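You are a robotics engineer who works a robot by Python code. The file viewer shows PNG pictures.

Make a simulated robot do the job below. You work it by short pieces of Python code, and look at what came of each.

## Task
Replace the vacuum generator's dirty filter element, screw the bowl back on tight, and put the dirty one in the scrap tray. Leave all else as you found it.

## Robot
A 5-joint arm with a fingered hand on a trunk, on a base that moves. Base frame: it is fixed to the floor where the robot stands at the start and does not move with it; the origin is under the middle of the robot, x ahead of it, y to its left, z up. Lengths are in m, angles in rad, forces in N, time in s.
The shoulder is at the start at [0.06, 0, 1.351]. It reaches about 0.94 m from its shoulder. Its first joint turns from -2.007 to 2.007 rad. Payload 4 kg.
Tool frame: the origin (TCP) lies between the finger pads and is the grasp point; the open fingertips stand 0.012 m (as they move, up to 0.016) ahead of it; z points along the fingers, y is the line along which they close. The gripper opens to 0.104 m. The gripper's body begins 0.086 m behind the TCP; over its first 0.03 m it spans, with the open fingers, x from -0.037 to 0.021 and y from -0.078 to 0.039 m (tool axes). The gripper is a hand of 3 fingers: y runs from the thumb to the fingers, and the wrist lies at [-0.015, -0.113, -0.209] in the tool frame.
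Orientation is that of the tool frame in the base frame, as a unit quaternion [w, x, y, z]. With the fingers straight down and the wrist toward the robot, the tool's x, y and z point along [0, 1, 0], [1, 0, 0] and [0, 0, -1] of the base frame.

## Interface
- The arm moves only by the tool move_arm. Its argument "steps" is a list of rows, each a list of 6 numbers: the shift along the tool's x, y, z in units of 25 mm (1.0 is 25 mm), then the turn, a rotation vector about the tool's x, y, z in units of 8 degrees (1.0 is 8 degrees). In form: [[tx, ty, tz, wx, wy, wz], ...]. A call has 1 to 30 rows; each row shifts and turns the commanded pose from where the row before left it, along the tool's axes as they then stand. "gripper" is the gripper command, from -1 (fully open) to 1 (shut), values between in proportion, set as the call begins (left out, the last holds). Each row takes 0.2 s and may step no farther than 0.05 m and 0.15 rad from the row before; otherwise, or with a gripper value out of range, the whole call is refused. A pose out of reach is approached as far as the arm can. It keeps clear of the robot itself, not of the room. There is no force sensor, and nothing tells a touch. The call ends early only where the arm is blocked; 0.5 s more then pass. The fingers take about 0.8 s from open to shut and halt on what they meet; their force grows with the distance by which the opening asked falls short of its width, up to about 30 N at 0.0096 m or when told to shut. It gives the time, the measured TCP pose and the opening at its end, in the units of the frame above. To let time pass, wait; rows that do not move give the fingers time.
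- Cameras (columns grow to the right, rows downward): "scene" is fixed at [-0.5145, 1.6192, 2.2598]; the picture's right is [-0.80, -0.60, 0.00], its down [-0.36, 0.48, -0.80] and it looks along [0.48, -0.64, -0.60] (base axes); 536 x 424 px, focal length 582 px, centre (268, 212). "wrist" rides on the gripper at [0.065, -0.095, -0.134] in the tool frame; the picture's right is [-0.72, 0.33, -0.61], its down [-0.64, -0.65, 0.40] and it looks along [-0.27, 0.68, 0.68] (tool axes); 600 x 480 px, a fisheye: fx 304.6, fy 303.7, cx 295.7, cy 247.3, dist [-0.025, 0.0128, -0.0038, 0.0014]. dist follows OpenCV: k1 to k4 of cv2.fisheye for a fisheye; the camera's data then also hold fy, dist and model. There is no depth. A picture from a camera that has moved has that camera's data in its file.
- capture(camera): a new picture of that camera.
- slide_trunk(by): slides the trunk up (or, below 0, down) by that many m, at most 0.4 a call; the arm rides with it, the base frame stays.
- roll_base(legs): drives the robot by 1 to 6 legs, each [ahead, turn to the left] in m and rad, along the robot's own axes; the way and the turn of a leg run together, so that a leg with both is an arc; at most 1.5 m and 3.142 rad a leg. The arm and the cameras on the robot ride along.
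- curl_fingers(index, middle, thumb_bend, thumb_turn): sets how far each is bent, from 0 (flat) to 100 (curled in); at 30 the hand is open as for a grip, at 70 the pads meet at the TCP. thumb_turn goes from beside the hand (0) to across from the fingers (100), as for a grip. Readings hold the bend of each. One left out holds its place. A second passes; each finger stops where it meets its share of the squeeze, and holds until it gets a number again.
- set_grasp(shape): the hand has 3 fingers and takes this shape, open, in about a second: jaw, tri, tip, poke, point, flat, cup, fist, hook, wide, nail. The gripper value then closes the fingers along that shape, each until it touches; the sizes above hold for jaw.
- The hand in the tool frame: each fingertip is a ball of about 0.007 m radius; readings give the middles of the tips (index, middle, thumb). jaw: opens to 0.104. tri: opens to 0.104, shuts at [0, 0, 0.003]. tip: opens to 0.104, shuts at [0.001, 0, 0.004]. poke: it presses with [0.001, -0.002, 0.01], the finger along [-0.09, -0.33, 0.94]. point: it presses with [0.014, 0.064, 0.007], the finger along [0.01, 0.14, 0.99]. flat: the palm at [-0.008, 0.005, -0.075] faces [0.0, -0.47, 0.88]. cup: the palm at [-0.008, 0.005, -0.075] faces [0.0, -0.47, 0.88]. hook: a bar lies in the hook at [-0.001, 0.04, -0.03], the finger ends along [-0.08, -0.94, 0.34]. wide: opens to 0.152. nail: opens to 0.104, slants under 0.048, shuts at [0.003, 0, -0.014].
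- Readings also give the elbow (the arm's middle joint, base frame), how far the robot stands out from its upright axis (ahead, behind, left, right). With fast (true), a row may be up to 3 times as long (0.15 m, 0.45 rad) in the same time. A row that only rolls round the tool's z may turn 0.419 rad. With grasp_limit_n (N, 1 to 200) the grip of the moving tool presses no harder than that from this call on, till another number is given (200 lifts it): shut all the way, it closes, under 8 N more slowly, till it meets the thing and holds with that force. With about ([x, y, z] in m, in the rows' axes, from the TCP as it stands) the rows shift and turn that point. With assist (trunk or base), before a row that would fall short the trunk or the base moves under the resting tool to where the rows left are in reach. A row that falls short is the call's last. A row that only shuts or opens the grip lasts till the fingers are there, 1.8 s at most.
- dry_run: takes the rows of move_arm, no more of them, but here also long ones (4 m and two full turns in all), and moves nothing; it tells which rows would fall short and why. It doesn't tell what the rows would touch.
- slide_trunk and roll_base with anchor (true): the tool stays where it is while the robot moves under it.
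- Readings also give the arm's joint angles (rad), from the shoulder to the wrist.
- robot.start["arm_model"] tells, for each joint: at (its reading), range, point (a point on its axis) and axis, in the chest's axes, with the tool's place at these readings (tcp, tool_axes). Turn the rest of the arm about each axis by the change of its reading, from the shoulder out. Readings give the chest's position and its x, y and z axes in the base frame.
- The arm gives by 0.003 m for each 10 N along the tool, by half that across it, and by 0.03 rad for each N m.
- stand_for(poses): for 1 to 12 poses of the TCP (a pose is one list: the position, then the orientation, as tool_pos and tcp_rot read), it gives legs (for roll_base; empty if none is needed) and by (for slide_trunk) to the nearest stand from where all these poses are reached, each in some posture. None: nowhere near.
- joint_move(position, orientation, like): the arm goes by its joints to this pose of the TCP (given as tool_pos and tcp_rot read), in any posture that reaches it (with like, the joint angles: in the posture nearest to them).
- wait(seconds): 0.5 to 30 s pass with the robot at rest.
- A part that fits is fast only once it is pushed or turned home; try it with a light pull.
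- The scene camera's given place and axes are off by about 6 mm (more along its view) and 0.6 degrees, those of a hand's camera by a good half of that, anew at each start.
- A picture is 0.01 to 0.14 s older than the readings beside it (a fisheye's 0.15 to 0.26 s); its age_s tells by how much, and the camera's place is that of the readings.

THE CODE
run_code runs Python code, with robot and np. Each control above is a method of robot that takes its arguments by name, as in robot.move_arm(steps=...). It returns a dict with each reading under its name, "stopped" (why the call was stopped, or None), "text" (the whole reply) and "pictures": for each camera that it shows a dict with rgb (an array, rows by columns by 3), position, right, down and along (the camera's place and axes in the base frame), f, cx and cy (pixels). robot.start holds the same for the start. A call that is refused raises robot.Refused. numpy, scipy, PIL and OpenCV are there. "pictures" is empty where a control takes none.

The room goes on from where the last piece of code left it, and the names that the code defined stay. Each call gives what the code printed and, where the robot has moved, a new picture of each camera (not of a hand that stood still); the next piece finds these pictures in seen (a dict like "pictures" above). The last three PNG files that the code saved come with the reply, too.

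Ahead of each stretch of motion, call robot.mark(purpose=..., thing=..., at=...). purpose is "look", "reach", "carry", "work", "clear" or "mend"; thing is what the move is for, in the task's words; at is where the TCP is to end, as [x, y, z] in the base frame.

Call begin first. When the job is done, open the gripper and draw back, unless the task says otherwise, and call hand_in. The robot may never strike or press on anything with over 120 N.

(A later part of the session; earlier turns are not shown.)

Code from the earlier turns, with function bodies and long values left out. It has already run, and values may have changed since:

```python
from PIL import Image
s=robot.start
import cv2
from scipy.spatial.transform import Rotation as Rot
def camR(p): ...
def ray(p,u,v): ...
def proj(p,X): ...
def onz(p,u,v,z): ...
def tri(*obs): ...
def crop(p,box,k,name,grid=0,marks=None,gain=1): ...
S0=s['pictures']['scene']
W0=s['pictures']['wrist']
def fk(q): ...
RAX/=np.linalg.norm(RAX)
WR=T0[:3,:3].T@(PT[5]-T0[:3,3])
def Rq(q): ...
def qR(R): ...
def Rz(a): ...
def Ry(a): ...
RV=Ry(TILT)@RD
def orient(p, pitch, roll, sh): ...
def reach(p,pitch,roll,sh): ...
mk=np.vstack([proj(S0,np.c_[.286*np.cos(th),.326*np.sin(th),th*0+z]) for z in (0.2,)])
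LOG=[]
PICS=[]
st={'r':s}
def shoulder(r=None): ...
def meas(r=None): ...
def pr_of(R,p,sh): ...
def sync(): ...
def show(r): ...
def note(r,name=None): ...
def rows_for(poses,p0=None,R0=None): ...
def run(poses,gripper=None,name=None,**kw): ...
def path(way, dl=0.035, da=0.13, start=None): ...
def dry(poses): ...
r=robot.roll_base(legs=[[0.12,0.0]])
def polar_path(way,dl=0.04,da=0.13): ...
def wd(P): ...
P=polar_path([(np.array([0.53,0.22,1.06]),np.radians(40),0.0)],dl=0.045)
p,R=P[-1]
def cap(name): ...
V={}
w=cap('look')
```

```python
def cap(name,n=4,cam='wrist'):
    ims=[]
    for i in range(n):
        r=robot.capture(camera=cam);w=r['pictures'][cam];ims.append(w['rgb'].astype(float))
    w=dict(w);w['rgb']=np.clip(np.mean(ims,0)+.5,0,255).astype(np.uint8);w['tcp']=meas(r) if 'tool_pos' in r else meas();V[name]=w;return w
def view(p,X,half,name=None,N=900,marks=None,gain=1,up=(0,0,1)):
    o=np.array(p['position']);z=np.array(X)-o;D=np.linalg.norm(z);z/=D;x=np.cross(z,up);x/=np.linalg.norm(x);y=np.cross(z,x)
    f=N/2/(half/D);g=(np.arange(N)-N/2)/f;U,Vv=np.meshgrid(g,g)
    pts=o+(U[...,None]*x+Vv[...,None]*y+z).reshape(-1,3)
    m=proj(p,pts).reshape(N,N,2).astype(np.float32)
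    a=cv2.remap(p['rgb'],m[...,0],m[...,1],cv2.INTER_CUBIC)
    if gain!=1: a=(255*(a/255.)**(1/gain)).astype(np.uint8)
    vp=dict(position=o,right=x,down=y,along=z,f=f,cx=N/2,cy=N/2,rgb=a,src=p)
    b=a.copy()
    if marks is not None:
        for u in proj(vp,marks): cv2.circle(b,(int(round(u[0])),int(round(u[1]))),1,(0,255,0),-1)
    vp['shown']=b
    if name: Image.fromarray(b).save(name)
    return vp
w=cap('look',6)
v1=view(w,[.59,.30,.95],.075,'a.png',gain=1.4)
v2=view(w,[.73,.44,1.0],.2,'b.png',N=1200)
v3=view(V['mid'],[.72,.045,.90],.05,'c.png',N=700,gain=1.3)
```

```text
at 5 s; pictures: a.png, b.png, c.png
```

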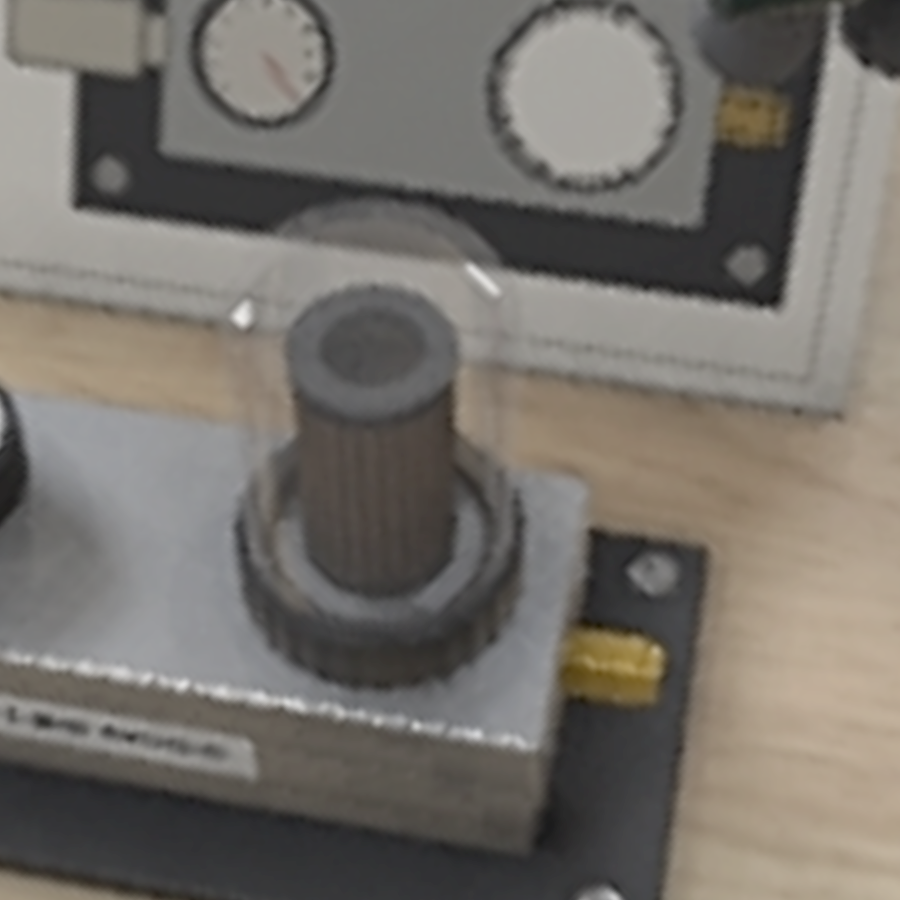

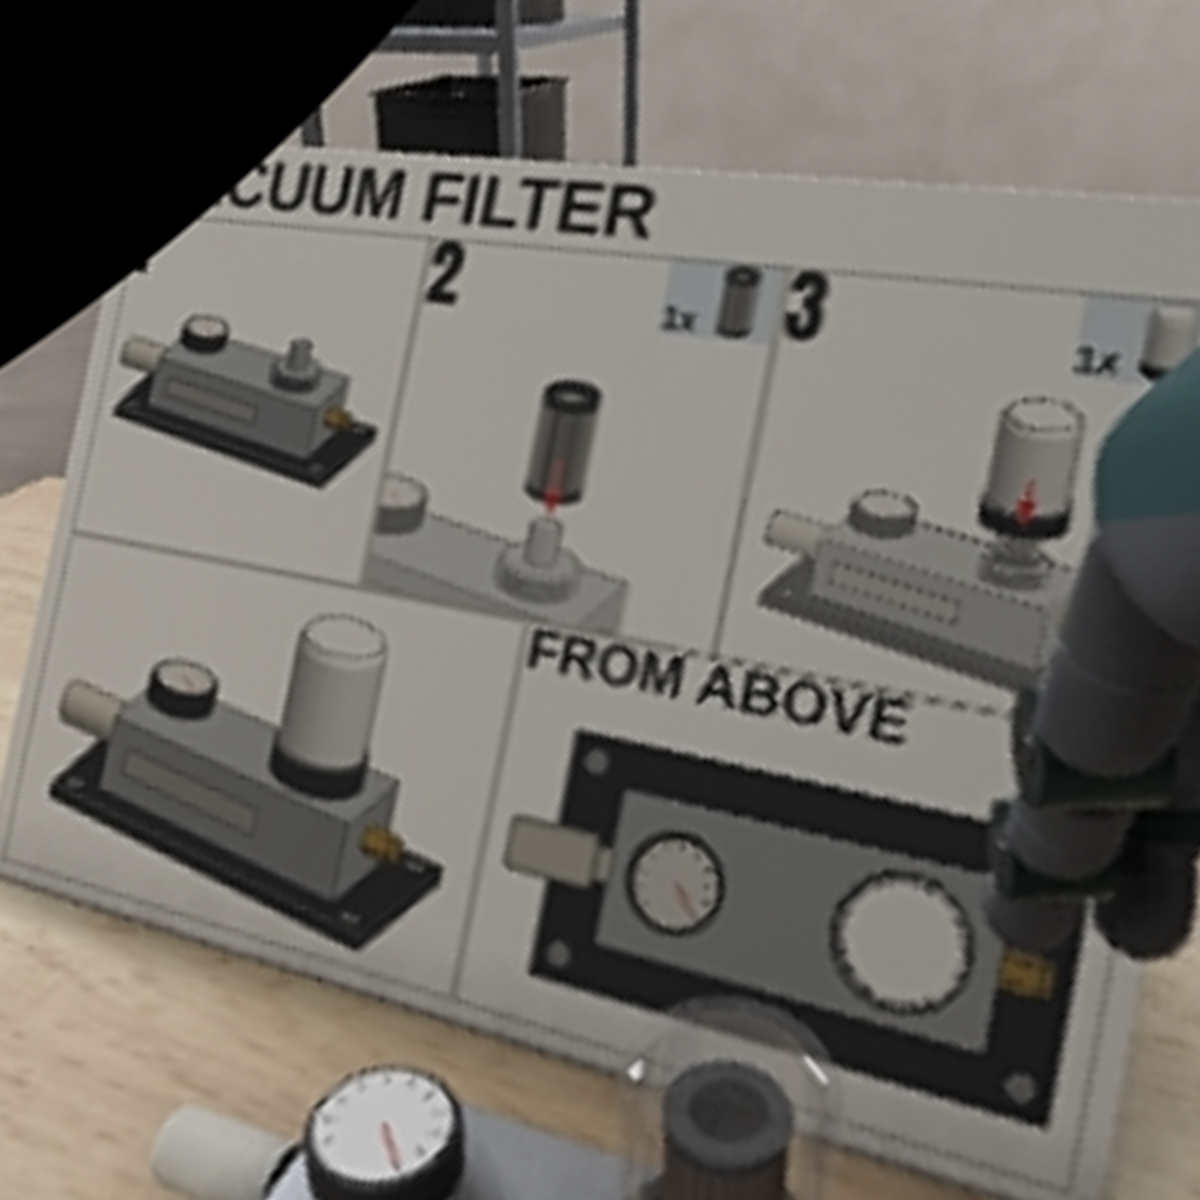

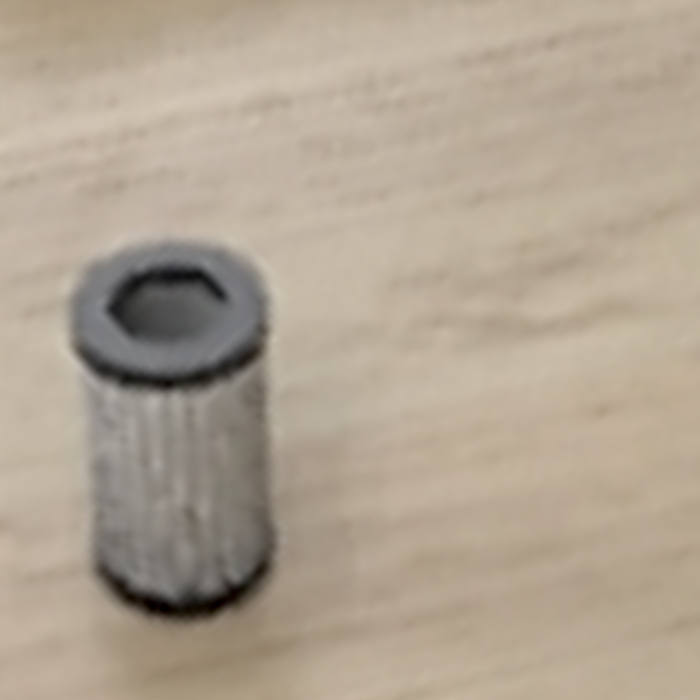

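```python
Wm=V['mid'];Wl=V['look']
for n,a,b in [('el top',(188,243.5),(364.3,384.3)),('sign corner',(52.5,180.5),(271,286)),('bolt',(4.3,189.5),(231,283.3)),('tray frtop',(275,225),(420.5,375)),]:
    print(n,tri((Wm,*a),(Wl,*b)))
print(tri((Wm,188,243.5),(Wl,364.3,384.3),(W0,6,109.5)))
crop(Wl,(90,140,290,340),6,'a.png',10,gain=1.3)
crop(Wl,(320,300,450,410),8,'b.png',10)
crop(Wm,(0,140,300,290),4,'c.png',10)
```

```text
el top (array([0.695 , 0.0706, 0.9331]), [0.001, 0.001])
sign corner (array([0.6755, 0.2461, 0.889 ]), [0.0018, 0.0018])
bolt (array([0.6172, 0.269 , 0.8915]), [0.0024, 0.0024])
tray frtop (array([ 0.8364, -0.0122,  0.9348]), [0.0021, 0.0021])
(array([0.7206, 0.0612, 0.9108]), [0.0092, 0.0038, 0.0058])
at 5 s; pictures: a.png, b.png, c.png
```

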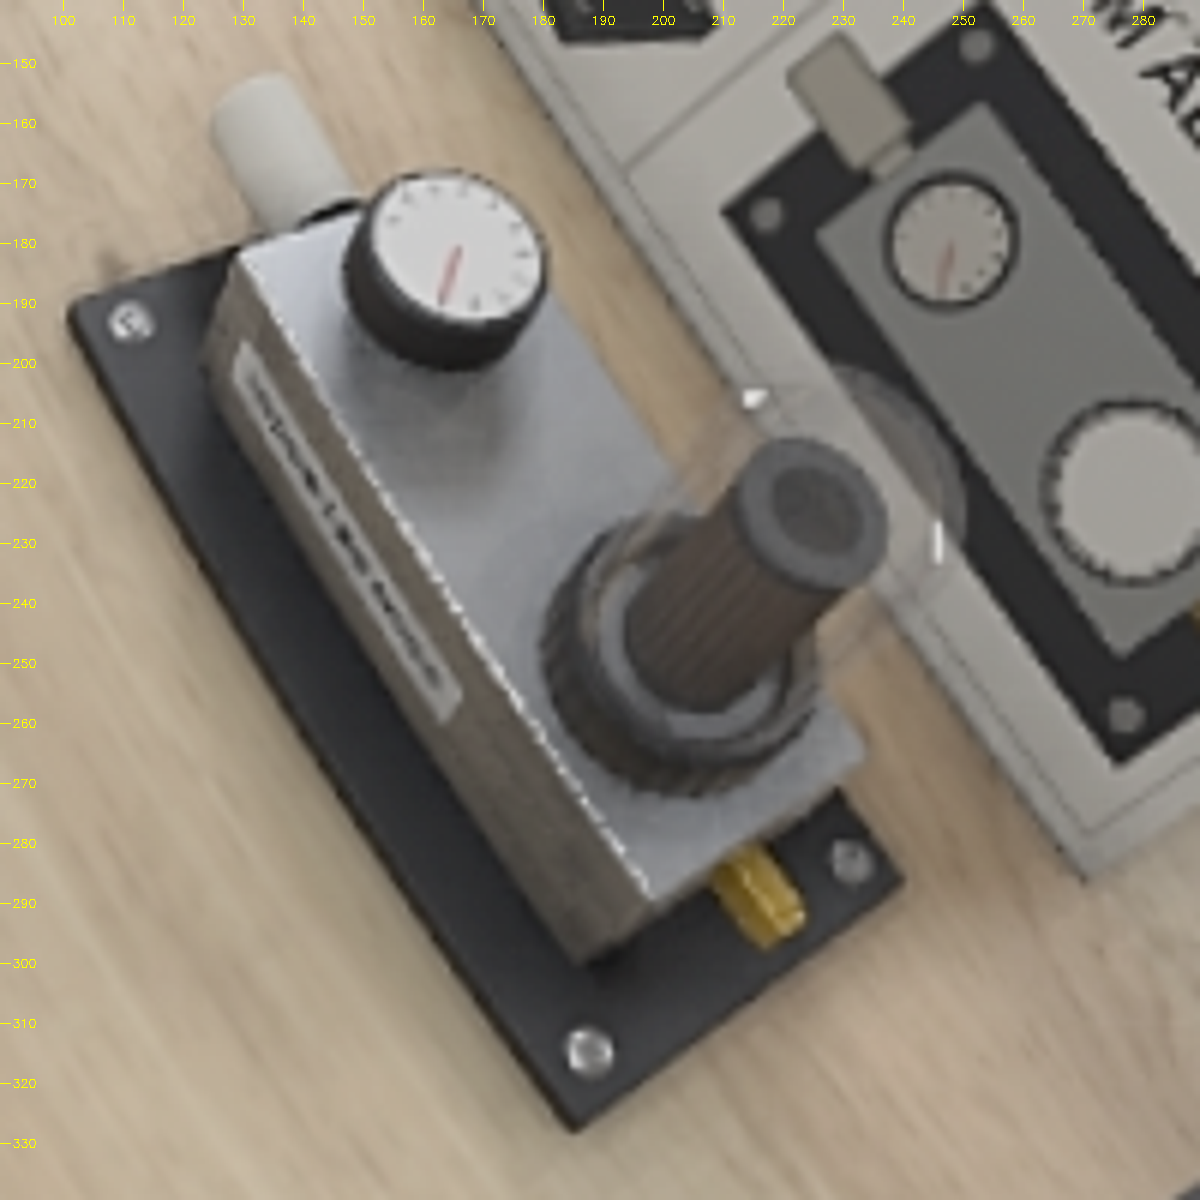

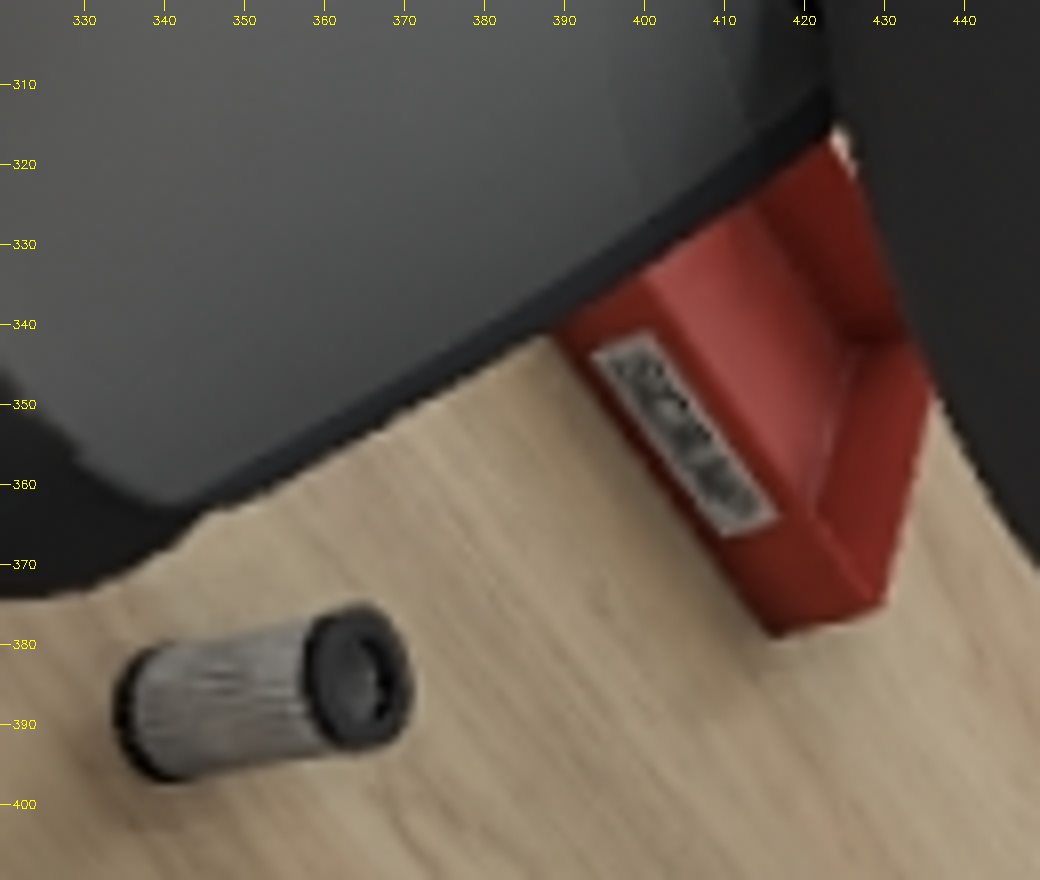

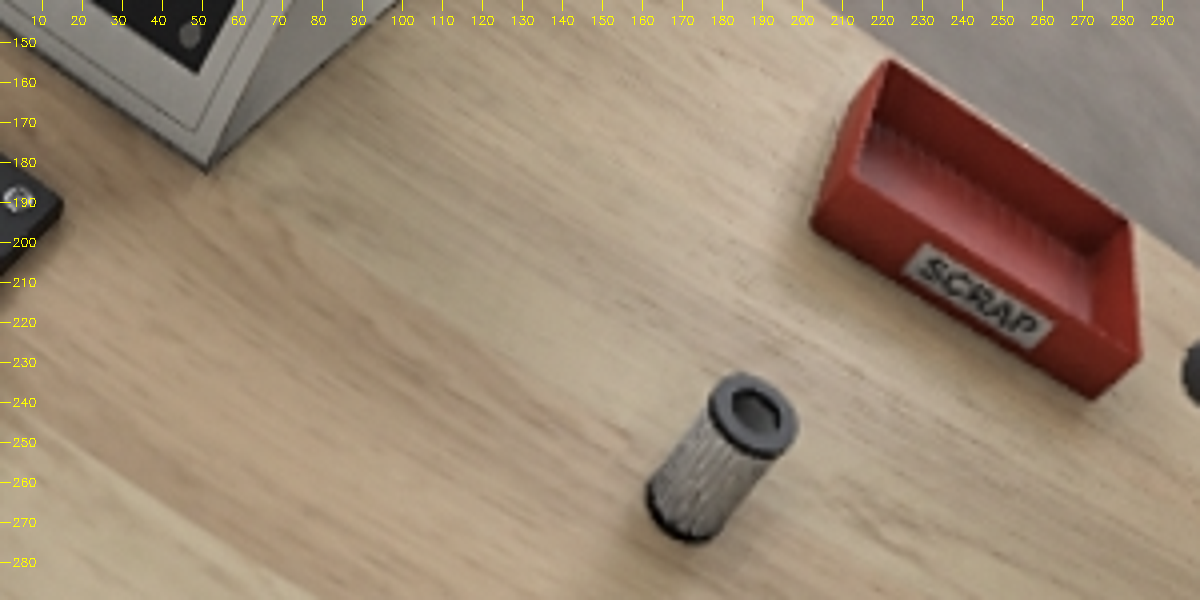

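```python
def c2t(w,tcp):
    p,R=tcp;return R.T@(w['position']-p),R.T@camR(w)
W0['tcp']=meas(s)
for k,w in [('0',W0),('mid',Wm),('look',Wl)]: print(k,*c2t(w,w['tcp']),w['age_s'],w['tcp'][0])
Wb=PICS[0]['wrist'];Wb['tcp']=meas(PICS[0]['r'])
p,R=Wl['tcp'];tips=np.array(st['r']['fingertips'])
def sphere_outline(w,c,r,n=40):
    d=c-w['position'];d/=np.linalg.norm(d);a=np.cross(d,[0,0,1]);a/=np.linalg.norm(a);b=np.cross(d,a);t=np.linspace(0,2*np.pi,n)
    return c+r*(np.outer(np.cos(t),a)+np.outer(np.sin(t),b))
mk=np.vstack([proj(Wl,sphere_outline(Wl,p+R@t,.007)) for t in tips])
crop(Wm,(210,190,360,430),5,'a.png',10,mk,gain=1.5)
def ortho(w,z,box,res=0.001):
    xs=np.arange(box[1],box[0],-res);ys=np.arange(box[3],box[2],-res);X,Y=np.meshgrid(xs,ys,indexing='ij')
    m=proj(w,np.c_[X.ravel(),Y.ravel(),np.full(X.size,z)]).reshape(*X.shape,2).astype(np.float32)
    return cv2.remap(w['rgb'],m[...,0],m[...,1],cv2.INTER_CUBIC)
box=(0.4,1.1,-0.35,0.45)
o=[ortho(w,0.875,box) for w in (W0,Wb,Wm,Wl)]
Image.fromarray(np.vstack([np.hstack(o[:2]),np.hstack(o[2:])])).save('b.png')
print(np.abs(PICS[1]['wrist']['rgb'].astype(float)-Wm['rgb']).mean())
```

```text
0 [ 0.0628 -0.0967 -0.1348] [[-0.7195 -0.6407 -0.268 ]
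 [ 0.3267 -0.6529  0.6835]
 [-0.6128  0.4041  0.6791]] 0.25 [ 0.4019 -0.1968  1.0218]
mid [ 0.0643 -0.0949 -0.136 ] [[-0.7175 -0.6424 -0.2694]
 [ 0.3287 -0.6532  0.6821]
 [-0.6141  0.4008  0.6799]] 0.243 [0.5815 0.0068 1.0402]
look [ 0.0644 -0.0964 -0.1353] [[-0.7208 -0.6392 -0.2679]
 [ 0.325  -0.6531  0.684 ]
 [-0.6124  0.4059  0.6785]] 0.259 [0.5286 0.2203 1.06  ]
Traceback (most recent call last):
  File "code11", line 6, in <module>
    Wb=PICS[0]['wrist'];Wb['tcp']=meas(PICS[0]['r'])
       ~~~~^^^
IndexError: list index out of range
at 5 s; pictures: none, as the robot has not moved
```

```python
p,R=Wl['tcp'];tips=np.array(st['r']['fingertips'])
def sphere_outline(w,c,r,n=40):
    d=c-w['position'];d/=np.linalg.norm(d);a=np.cross(d,[0,0,1]);a/=np.linalg.norm(a);b=np.cross(d,a);t=np.linspace(0,2*np.pi,n)
    return c+r*(np.outer(np.cos(t),a)+np.outer(np.sin(t),b))
mk=np.vstack([proj(Wl,sphere_outline(Wl,p+R@t,.007)) for t in tips])
crop(Wm,(210,190,360,430),5,'a.png',10,mk,gain=1.5)
def ortho(w,z,box,res=0.001):
    xs=np.arange(box[1],box[0],-res);ys=np.arange(box[3],box[2],-res);X,Y=np.meshgrid(xs,ys,indexing='ij')
    m=proj(w,np.c_[X.ravel(),Y.ravel(),np.full(X.size,z)]).reshape(*X.shape,2).astype(np.float32)
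    return cv2.remap(w['rgb'],m[...,0],m[...,1],cv2.INTER_CUBIC)
box=(0.4,1.1,-0.35,0.45)
o=[ortho(w,0.875,box) for w in (W0,S0,Wm,Wl)]
Image.fromarray(np.vstack([np.hstack(o[:2]),np.hstack(o[2:])])).save('b.png')
print(len(PICS),[list(r['pictures'].keys()) for r in LOG])
for r in LOG: print(r['tool_pos'],r['tcp_rot'],r['chest position'],r['robot x, y, heading'],fk(np.array(r['joint angles']))[:3,3]+r['chest position'])
```

```text
0 [[], [], []]
[0.5222, -0.1964, 1.021] [0.208, 0.856, 0.455, 0.134] [0.1203, 0.0, 1.3508] [0.1172, 0.0019, 0.001] [ 0.5224 -0.1967  1.0215]
[0.5815, 0.0068, 1.0402] [0.094, 0.713, 0.687, 0.103] [0.1189, 0.0004, 1.3513] [0.1171, 0.0019, 0.001] [0.5821 0.0069 1.0412]
[0.5286, 0.2203, 1.06] [0.012, 0.5, 0.866, 0.022] [0.119, 0.0005, 1.3513] [0.1171, 0.0019, 0.001] [0.5284 0.2213 1.0612]
at 5 s; pictures: a.png, b.png
```

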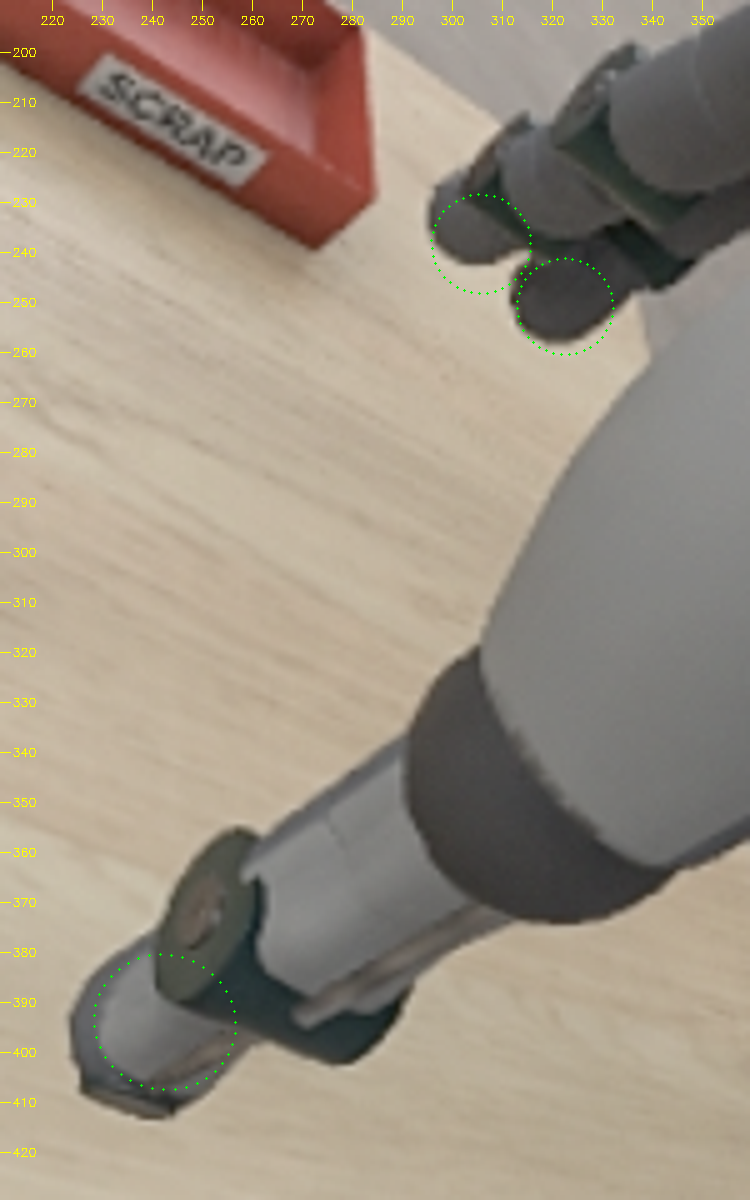

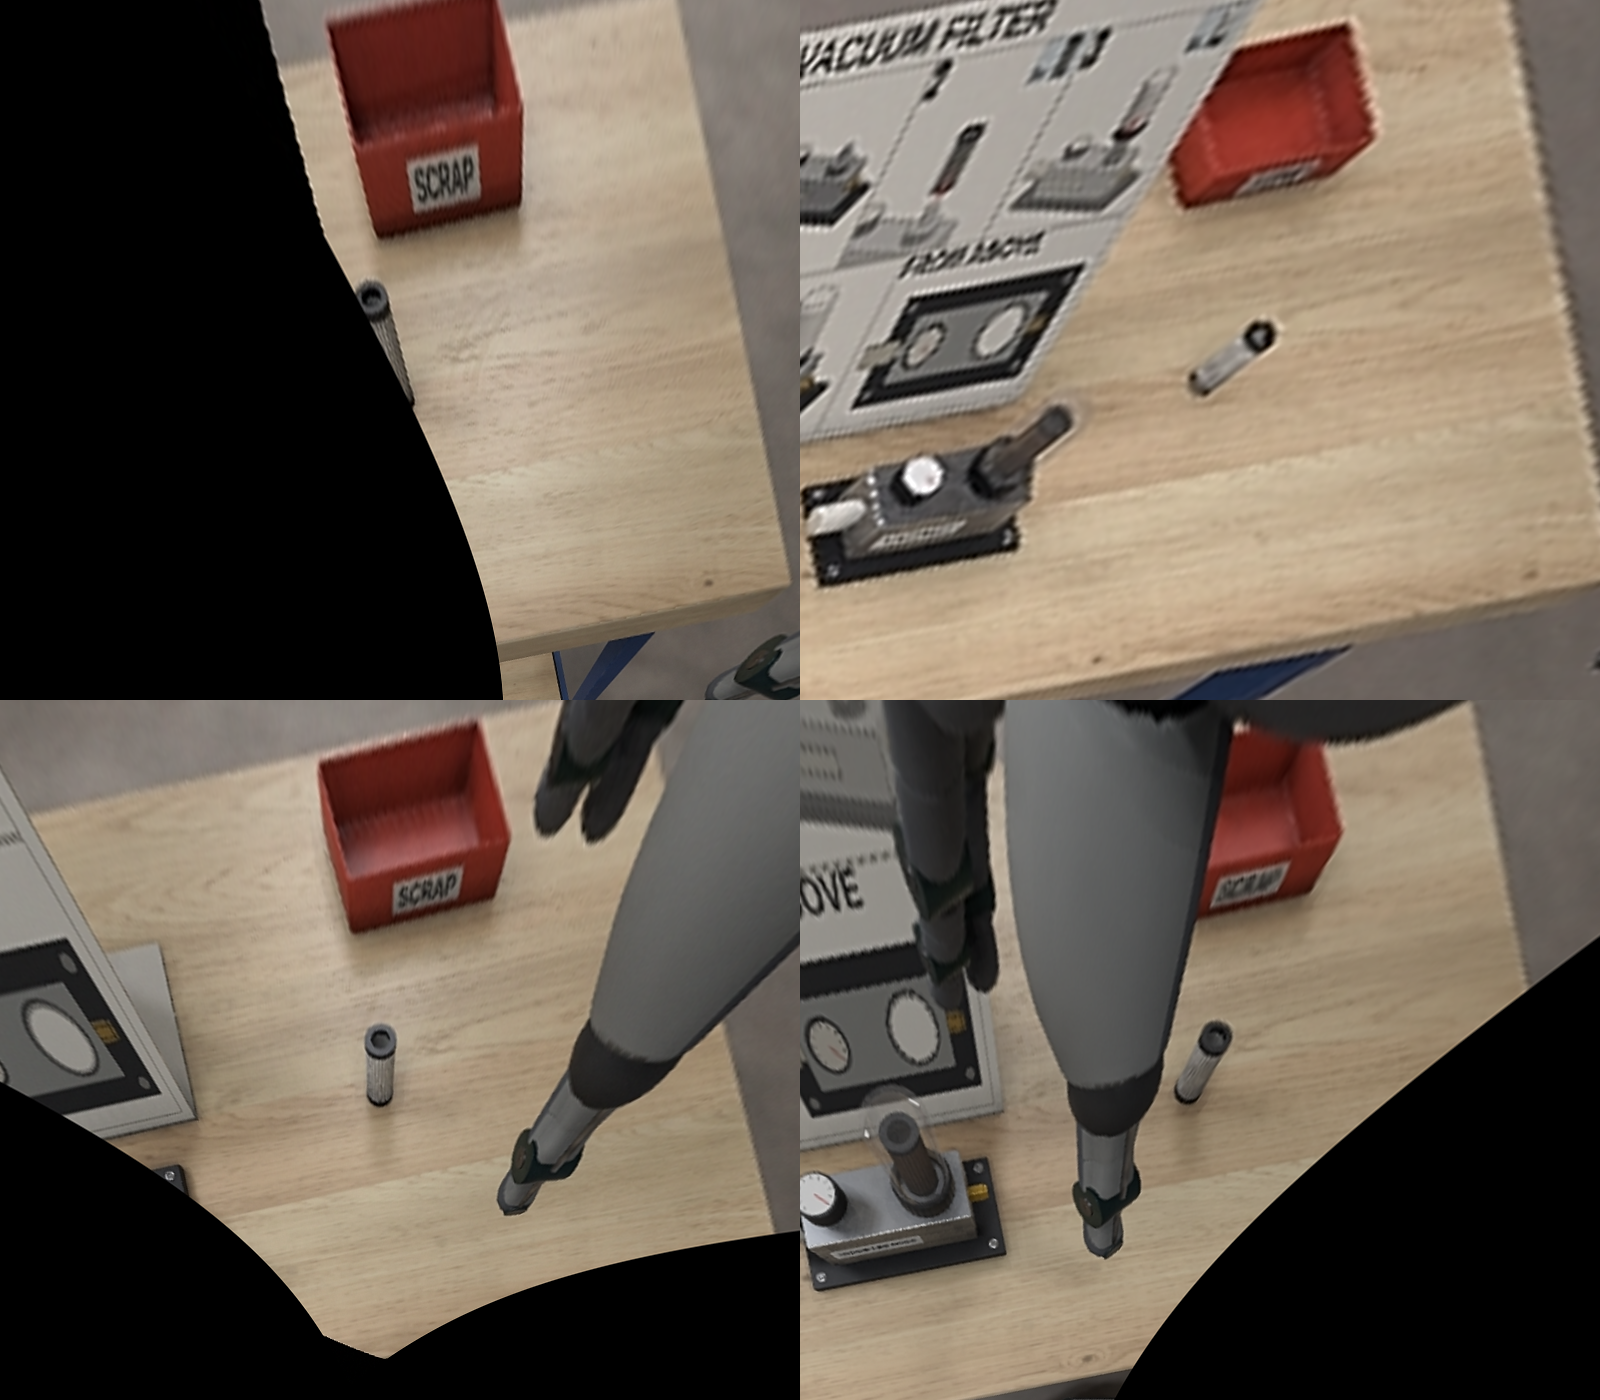

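```python
from scipy.optimize import least_squares
V['w0']=W0;V['S']=S0
OBS={
'el':{'w0':(6,109.5),'mid':(188,243.3),'look':(364.5,384.3),'S':(258,181.5)},
'tfrt':{'w0':(95.5,111),'mid':(284.7,228.5),'look':(430,375),'S':(239.5,155.7)},
'T_tfrb':{'w0':(88,125),'mid':(272.5,239),'look':(416.5,379.3),'S':(239.5,162)},
'tflt':{'w0':(29,84),'mid':(211.5,182),'S':(223,173.5)},
'T_tflb':{'w0':(21.5,100),'mid':(202,195.5),'S':(223.3,179.5)},
'tbrt':{'w0':(93,92.5),'mid':(282,194.5),'S':(217,150.5)},
'tblt':{'w0':(37,68.5),'mid':(222,154.3)},
'T_sign':{'mid':(51,182.5),'look':(270.5,287)},
'b_br':{'mid':(3.7,189.2),'look':(231.3,283)},
'b_fr':{'look':(187.7,314.8),'S':(259.3,227.8)},
'b_fl':{'look':(111,193),'S':(237,255.8)},
'T_k1':{'w0':(197.5,313),'S':(339.3,172.2)},
'T_k2':{'look':(143,439),'S':(298.8,228.8)},
'gauge':{'look':(165.7,180.5),'S':(232.5,233.5)},
'dirty':{'look':(224.3,224.5),'S':(243.7,211.5)},
'T_c':{'w0':(249,323),'S':(349.5,164.2)},
'T_far':{'w0':(149.5,124),'S':(224,132.5)},
}
def corr(w,x):
    R=camR(w);R2=R@Rot.from_rotvec(x[3:6]).as_matrix();d=dict(w);d['position']=w['position']+R@x[:3];d['right'],d['down'],d['along']=R2.T;return d
CAL={}
def ba(sp=0.0005,sr=0.001,verbose=True):
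    names=list(OBS);vs=sorted({v for o in OBS.values() for v in o if v!='S'})
    X0=np.array([tri(*[(V[v],*uv) for v,uv in OBS[n].items()])[0] for n in names])
    def unpack(x):
        cams={v:corr(corr(V[v],x[:6]),x[13+6*i:19+6*i]) for i,v in enumerate(vs)};cams['S']=corr(S0,x[6:12])
        return cams,x[13+6*len(vs):].reshape(-1,3)
    def res(x):
        cams,X=unpack(x);r=[x[:3]/.003,x[3:6]/.006,x[6:9]/.008,x[9:12]/.01,(x[13:13+6*len(vs)].reshape(-1,6)/[sp,sp,sp,sr,sr,sr]).ravel()]
        for n,Xn in zip(names,X):
            for v,uv in OBS[n].items(): r.append((proj(cams[v],Xn)[0]-uv)/0.5)
            if n.startswith('T_'): r.append([(Xn[2]-x[12])/.001])
        return np.concatenate(r)
    x0=np.r_[np.zeros(12),.88,np.zeros(6*len(vs)),X0.ravel()]
    o=least_squares(res,x0,x_scale=.01,loss='soft_l1');cams,X=unpack(o.x)
    C=np.linalg.inv(o.jac.T@o.jac);sd=np.sqrt(np.diag(C))
    print('cost',o.cost,'wrist',o.x[:3]*1e3,np.degrees(o.x[3:6]),'sd',sd[:3]*1e3,np.degrees(sd[3:6]));print('scene',o.x[6:9]*1e3,np.degrees(o.x[9:12]),'table',o.x[12],sd[12])
    if verbose:
        for i,v in enumerate(vs): print(v,o.x[13+6*i:16+6*i]*1e3,np.degrees(o.x[16+6*i:19+6*i]))
        for i,(n,Xn) in enumerate(zip(names,X)): print(n,Xn,np.round(sd[13+6*len(vs)+3*i:][:3]*1e3,1),{v:np.round(proj(cams[v],Xn)[0]-uv,1).tolist() for v,uv in OBS[n].items()})
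    CAL.update(w=o.x[:6],s=o.x[6:12],z=o.x[12],cams=cams,X=dict(zip(names,X)))
ba()
```

```text
cost 55.83443894112195 wrist [ 2.8174 -0.5257 -0.1619] [-0.1135 -0.1954  0.0761] sd [2.388  2.5691 2.3982] [0.223  0.2771 0.1849]
scene [ 2.1081  0.2834 -0.015 ] [-0.2977 -0.2212 -0.2808] table 0.8650155114266377 0.0038637026039774493
look [-0.3033 -0.1487 -0.0522] [ 0.018  -0.0173 -0.0268]
mid [1.8559 0.2483 0.5211] [-0.9012  1.5518  0.0447]
w0 [-0.1765 -0.0961 -0.4026] [ 0.0475 -0.0752 -0.0094]
el [0.722  0.0567 0.9123] [3.3 3.1 3.5] {'w0': [0.0, -0.1], 'mid': [-0.1, 0.3], 'look': [0.1, -0.3], 'S': [0.1, -0.0]}
tfrt [ 0.9284 -0.0699  0.8983] [5.  4.4 3.9] {'w0': [-0.0, -0.1], 'mid': [-0.2, 0.3], 'look': [0.3, 0.1], 'S': [-0.3, -0.1]}
T_tfrb [ 0.9275 -0.0698  0.8651] [4.8 4.5 3.9] {'w0': [-0.3, 0.1], 'mid': [0.1, 0.6], 'look': [0.3, -0.6], 'S': [0.0, -0.0]}
tflt [0.8919 0.0832 0.8978] [4.5 4.  3.9] {'w0': [-1.1, -0.0], 'mid': [0.5, 0.1], 'S': [-0.1, -0.1]}
T_tflb [0.8924 0.0822 0.8651] [4.3 3.9 3.9] {'w0': [-0.0, -0.0], 'mid': [0.1, 0.0], 'S': [-0.0, 0.2]}
tbrt [ 1.0352 -0.042   0.8996] [5.6 4.9 4.1] {'w0': [0.1, -0.1], 'mid': [-0.2, 0.1], 'S': [-0.1, -0.2]}
tblt [0.9936 0.1056 0.9007] [8.6 4.5 4.7] {'w0': [-0.3, 0.1], 'mid': [0.3, -0.0]}
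T_sign [0.6973 0.2469 0.8652] [3.2 3.  3.9] {'mid': [0.4, -0.2], 'look': [-0.7, 0.1]}
b_br [0.6342 0.2723 0.8724] [3.4 3.  4.6] {'mid': [0.3, -0.4], 'look': [-0.7, 0.3]}
b_fr [0.5587 0.2568 0.8734] [2.7 2.5 4.6] {'look': [0.1, -0.1], 'S': [0.3, 0.2]}
b_fl [0.5245 0.4317 0.8727] [2.8 2.8 4. ] {'look': [0.0, -0.0], 'S': [0.1, 0.1]}
T_k1 [ 0.5272 -0.2676  0.8651] [3.6 4.1 4. ] {'w0': [0.1, -0.0], 'S': [-0.1, 0.4]}
T_k2 [0.4438 0.1595 0.8648] [2.1 2.3 3.9] {'look': [-0.0, -0.0], 'S': [0.1, -0.3]}
gauge [0.5713 0.3987 0.9319] [2.7 3.  3.9] {'look': [-0.0, 0.0], 'S': [-0.0, -0.0]}
dirty [0.5881 0.3129 0.9723] [2.8 2.8 3.9] {'look': [-0.0, 0.0], 'S': [-0.0, -0.1]}
T_c [ 0.527  -0.3541  0.865 ] [3.9 4.9 4. ] {'w0': [-0.0, 0.0], 'S': [-0.0, -0.0]}
T_far [ 1.1573 -0.231   0.8647] [6.7 6.3 4. ] {'w0': [0.1, -0.3], 'S': [0.1, 0.1]}
at 5 s; pictures: none, as the robot has not moved
```

```python
import time
def circ(c,r,z,n=72):
    t=np.linspace(0,2*np.pi,n,endpoint=False);return np.c_[c[0]+r*np.cos(t),c[1]+r*np.sin(t),np.full(n,z)]
Lc=CAL['cams']['look'];Sc=CAL['cams']['S']
print('body top corners',tri((Lc,129.5,181.5),(Sc,237,244.2)),tri((Lc,198,289.5),(Sc,255.5,222)))
B=np.array([.5881,.3129])
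mk=np.vstack([circ(B,.013,.9723),circ(B,.007,.9723),circ(B,.013,.925),circ(B,.0245,.914),circ(B,.0245,.926),circ(B,.021,.98)])
view(Lc,[*B,.95],.06,'a.png',marks=mk,gain=1.4,N=1000)
view(Sc,[*B,.95],.07,'b.png',marks=mk[::3],gain=1.2,N=700)
```

```text
body top corners (array([0.536 , 0.4172, 0.9122]), [0.0005, 0.0005]) (array([0.5653, 0.2733, 0.9097]), [0.0005, 0.0005])
at 5 s; pictures: a.png, b.png
```

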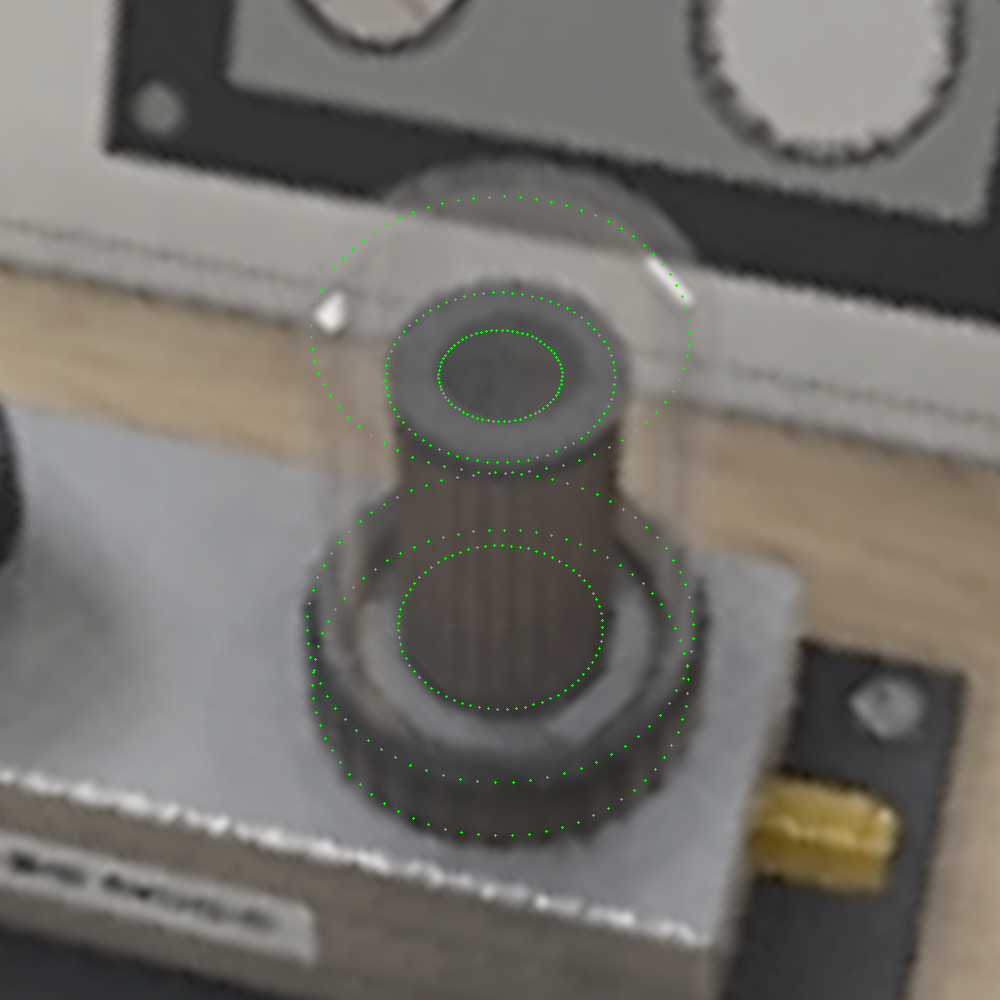

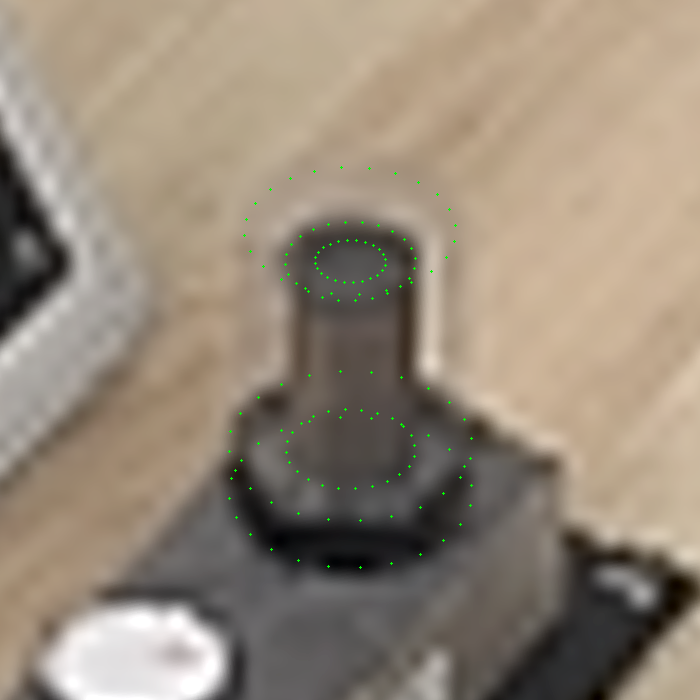

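```python
print('sign top',tri((Lc,442,163),(Sc,196.5,149.5)))
G=np.array([-0.001,0,0.008])
def pose_g(g,pitch,roll,off=G):
    sh=shoulder();p=np.array(g,float)
    for _ in range(6):
        R,az=orient(p,pitch,roll,sh);p=np.array(g)-R@off
    return p,R
def gpath(way,off=G,dl=0.035,da=0.14,roll0=None):
    sh=shoulder();pi,ro=pr_of(st['R'],st['p'],sh)
    a=np.r_[st['p']+st['R']@off,pi,ro];out=[]
    for w in way:
        b=np.r_[w[0],w[1],w[2]];n=1
        while True:
            ps=[pose_g(x[:3],x[3],x[4],off) for x in np.linspace(a,b,n+1)]
            if all(np.linalg.norm(u[0]-v[0])<=dl and Rot.from_matrix(u[1].T@v[1]).magnitude()<=da for u,v in zip(ps,ps[1:])):break
            n+=1
        out+=ps[1:];a=b
    return out
B=np.array([.588,.312])
P1=gpath([([.565,.275,1.06],np.radians(15),1.4)])
P2=gpath([([.565,.275,1.06],np.radians(15),1.4),([*B,1.04],0,2.93)])
print(len(P1),len(P2),wd(P2));dry(P2)
for p,R in P2[::3]: print(p,(p+R@tips.T[:,0]),(p+R@tips.T[:,2]))
```

```text
sign top (array([0.8413, 0.2767, 1.1274]), [0.0009, 0.0009])
11 22 [0.313 0.323 0.333 0.343 0.352 0.362 0.371 0.38  0.389 0.398 0.407 0.411 0.415 0.419 0.424 0.43  0.436 0.443 0.45  0.458 0.467 0.477]
every row is in reach
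fingertips at the last pose, as now bent (base frame): [[0.561, 0.269, 1.011], [0.548, 0.28, 1.009], [0.616, 0.344, 1.082]]
[0.5337 0.2247 1.0608] [0.5836 0.2534 1.058 ] [0.4789 0.2014 1.0585]
[0.5446 0.2387 1.0628] [0.5998 0.2509 1.0517] [0.4857 0.2337 1.0707]
[0.5549 0.2525 1.0645] [0.6082 0.2477 1.0433] [0.5    0.2657 1.0837]
[0.5644 0.2664 1.0661] [0.609  0.2461 1.0358] [0.521  0.2954 1.0949]
[0.571  0.2771 1.0627] [0.6013 0.2442 1.0264] [0.5447 0.3177 1.0976]
[0.576  0.2866 1.057 ] [0.5885 0.2465 1.0176] [0.5699 0.3324 1.0947]
[0.5808 0.2968 1.0516] [0.5746 0.2553 1.012 ] [0.5949 0.3412 1.0888]
[0.5857 0.3077 1.0464] [0.5621 0.2707 1.009 ] [0.6176 0.3445 1.0808]
at 5 s; pictures: scene, wrist
```

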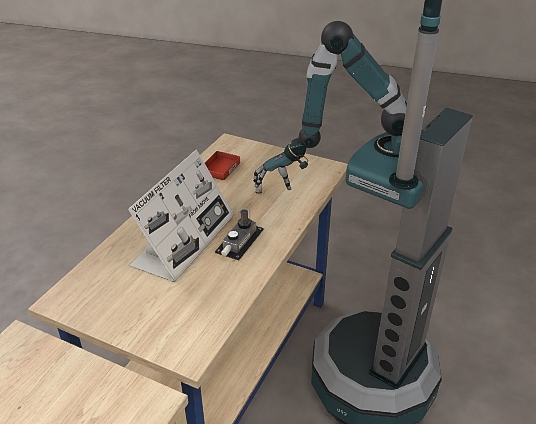

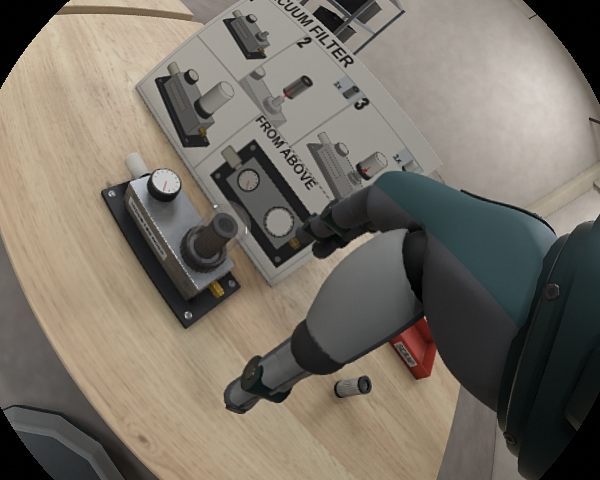

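```python
def cap(name,n=4,cam='wrist',settle=0.5):
    time.sleep(settle);ims=[]
    for i in range(n):
        r=robot.capture(camera=cam);w=r['pictures'][cam];ims.append(w['rgb'].astype(float))
    w=dict(w);w['rgb']=np.clip(np.mean(ims,0)+.5,0,255).astype(np.uint8);w['tcp']=meas(r) if 'tool_pos' in r else meas();w['rd']={k:v for k,v in r.items() if k!='pictures'};V[name]=w
    w['spread']=[round(float(np.abs(i-ims[-1]).mean()),2) for i in ims]
    return w
robot.mark(purpose='reach',thing='bowl of the vacuum generator',at=[float(x) for x in P2[-1][0]])
run(P2[:11],gripper=-0.7);a=cap('a1',3)
run(P2[11:]);b=cap('a2',3)
print(a['spread'],b['spread'],b['rd']['text'])
Image.fromarray(a['rgb']).resize((1200,960),Image.BICUBIC).save('a.png')
Image.fromarray(b['rgb']).resize((1200,960),Image.BICUBIC).save('b.png')
```

```text
t 8.4 pos [0.5665, 0.271, 1.0681] gap 0.0877 bend [36.0, 36.0, 37.0, 98.0] q [-0.531, 0.623, 0.0, 2.119, 0.0, 0.138, 1.4] stopped None
  err mm [-0.8876 -0.0972  1.4617] deg [-0.0604 -0.0251 -0.0517]
t 11.1 pos [0.5847, 0.3077, 1.0483] gap 0.0877 bend [36.0, 36.0, 37.0, 98.0] q [-0.663, 0.759, 0.0, 1.857, 0.0, 0.524, 2.932] stopped None
  err mm [-0.9723  0.0313  1.9108] deg [-0.0213 -0.0223 -0.1011]
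[9.67, 1.0, 0.0] [4.73, 9.21, 0.0] taken
at 11 s; pictures: scene, wrist, a.png, b.png
```

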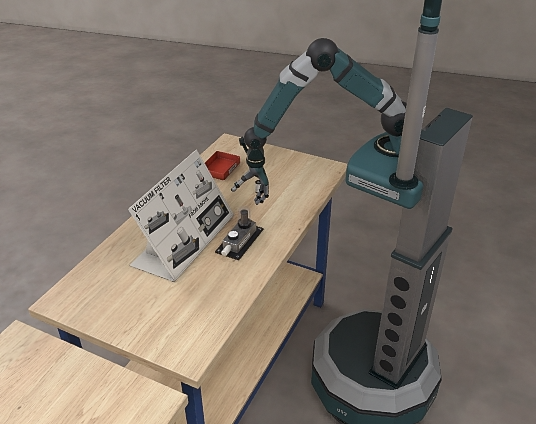

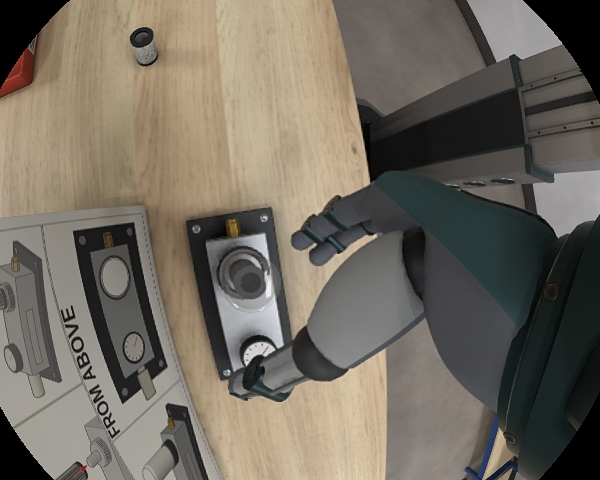

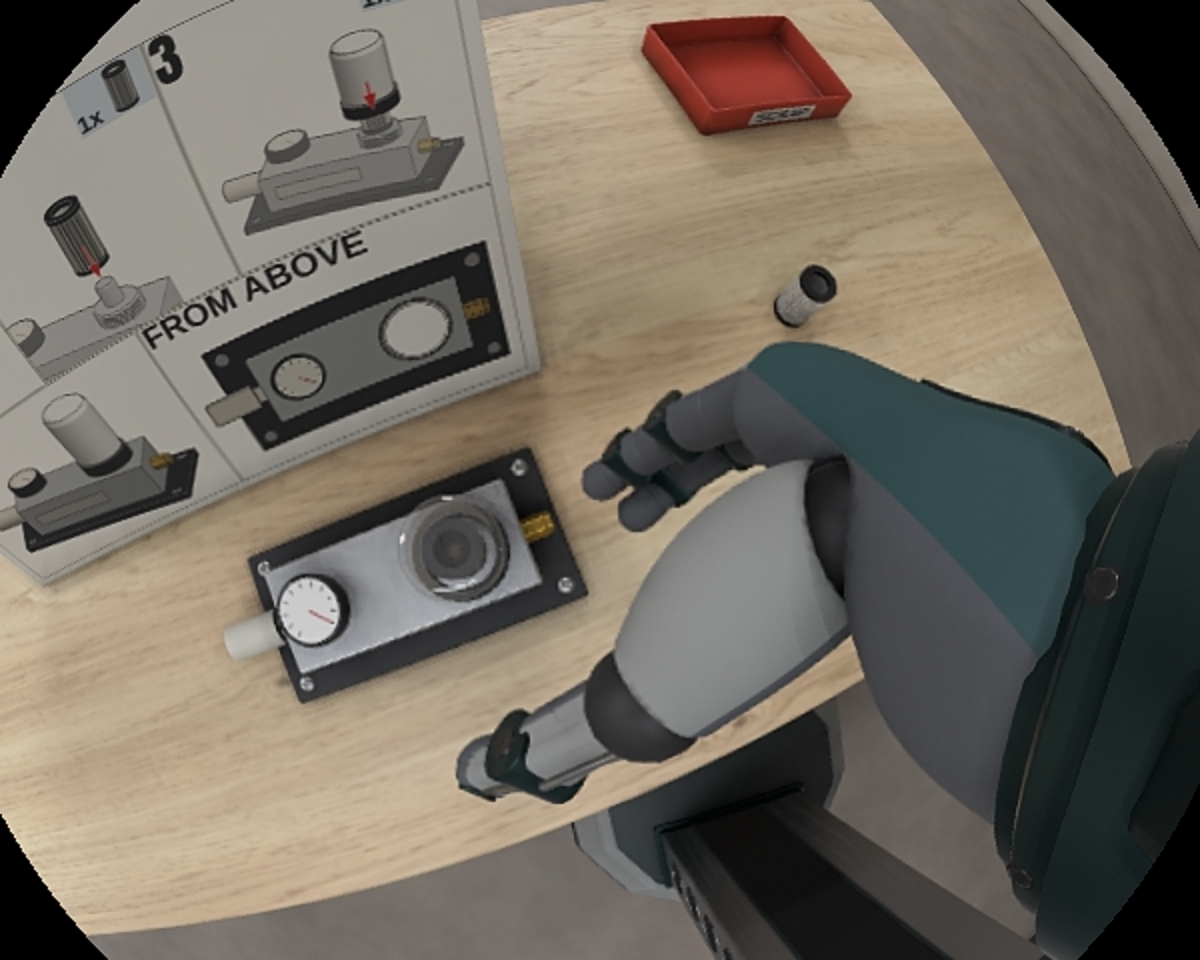

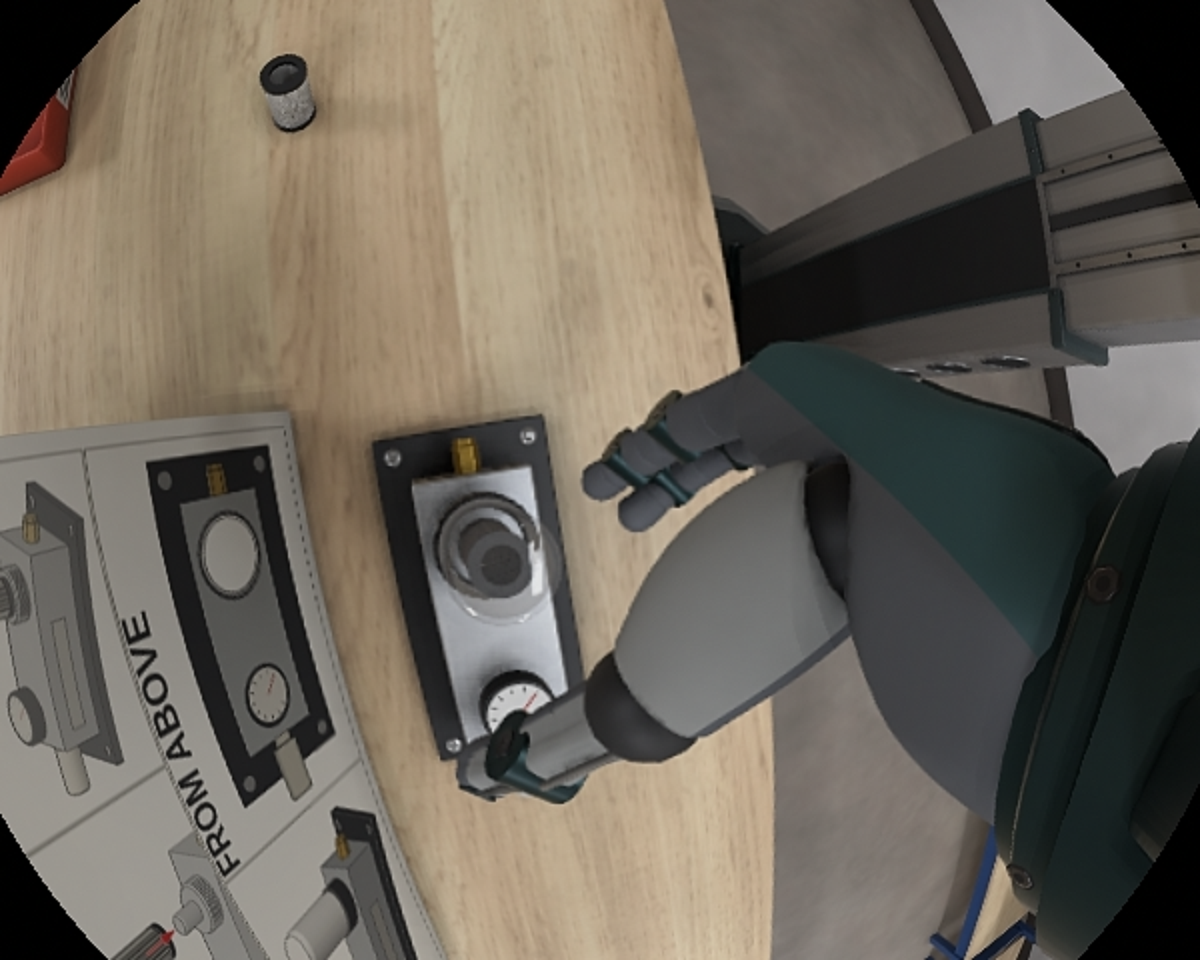

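```python
A1=V['a1'];A2=V['a2']
for k in ('a1','a2'):
    c=corr(V[k],CAL['w']);print(k,{n:np.round(proj(c,X)[0],1).tolist() for n,X in CAL['X'].items()})
crop(A1,(110,170,310,360),6,'a.png',10,gain=1.3)
crop(A2,(130,190,320,390),6,'b.png',10,gain=1.3)
crop(A1,(310,0,440,175),6,'c.png',10,gain=1.3)
```

```text
a1 {'el': [407.1, 146.4], 'tfrt': [424.1, 49.5], 'T_tfrb': [416.7, 60.3], 'tflt': [353.2, 58.5], 'T_tflb': [348.3, 70.6], 'tbrt': [391.3, 10.7], 'tblt': [324.4, 17.6], 'T_sign': [267.9, 191.7], 'b_br': [256.9, 241.3], 'b_fr': [280.8, 299.3], 'b_fl': [151.7, 348.2], 'T_k1': [548.0, 248.6], 'T_k2': [368.7, 366.0], 'gauge': [151.9, 312.4], 'dirty': [221.4, 283.0], 'T_c': [566.7, 241.5], 'T_far': [434.0, 1.9]}
a2 {'el': [138.9, 44.3], 'tfrt': [31.1, -1.8], 'T_tfrb': [39.7, 10.2], 'tflt': [17.4, 85.0], 'T_tflb': [28.8, 93.5], 'tbrt': [-26.6, 28.3], 'tblt': [-38.6, 112.9], 'T_sign': [147.9, 213.1], 'b_br': [201.2, 235.6], 'b_fr': [267.8, 222.4], 'b_fl': [293.7, 361.4], 'T_k1': [298.9, -63.0], 'T_k2': [354.6, 151.3], 'gauge': [266.9, 361.1], 'dirty': [256.2, 289.3], 'T_c': [299.5, -83.4], 'T_far': [-22.1, -25.1]}
at 11 s; pictures: a.png, b.png, c.png
```

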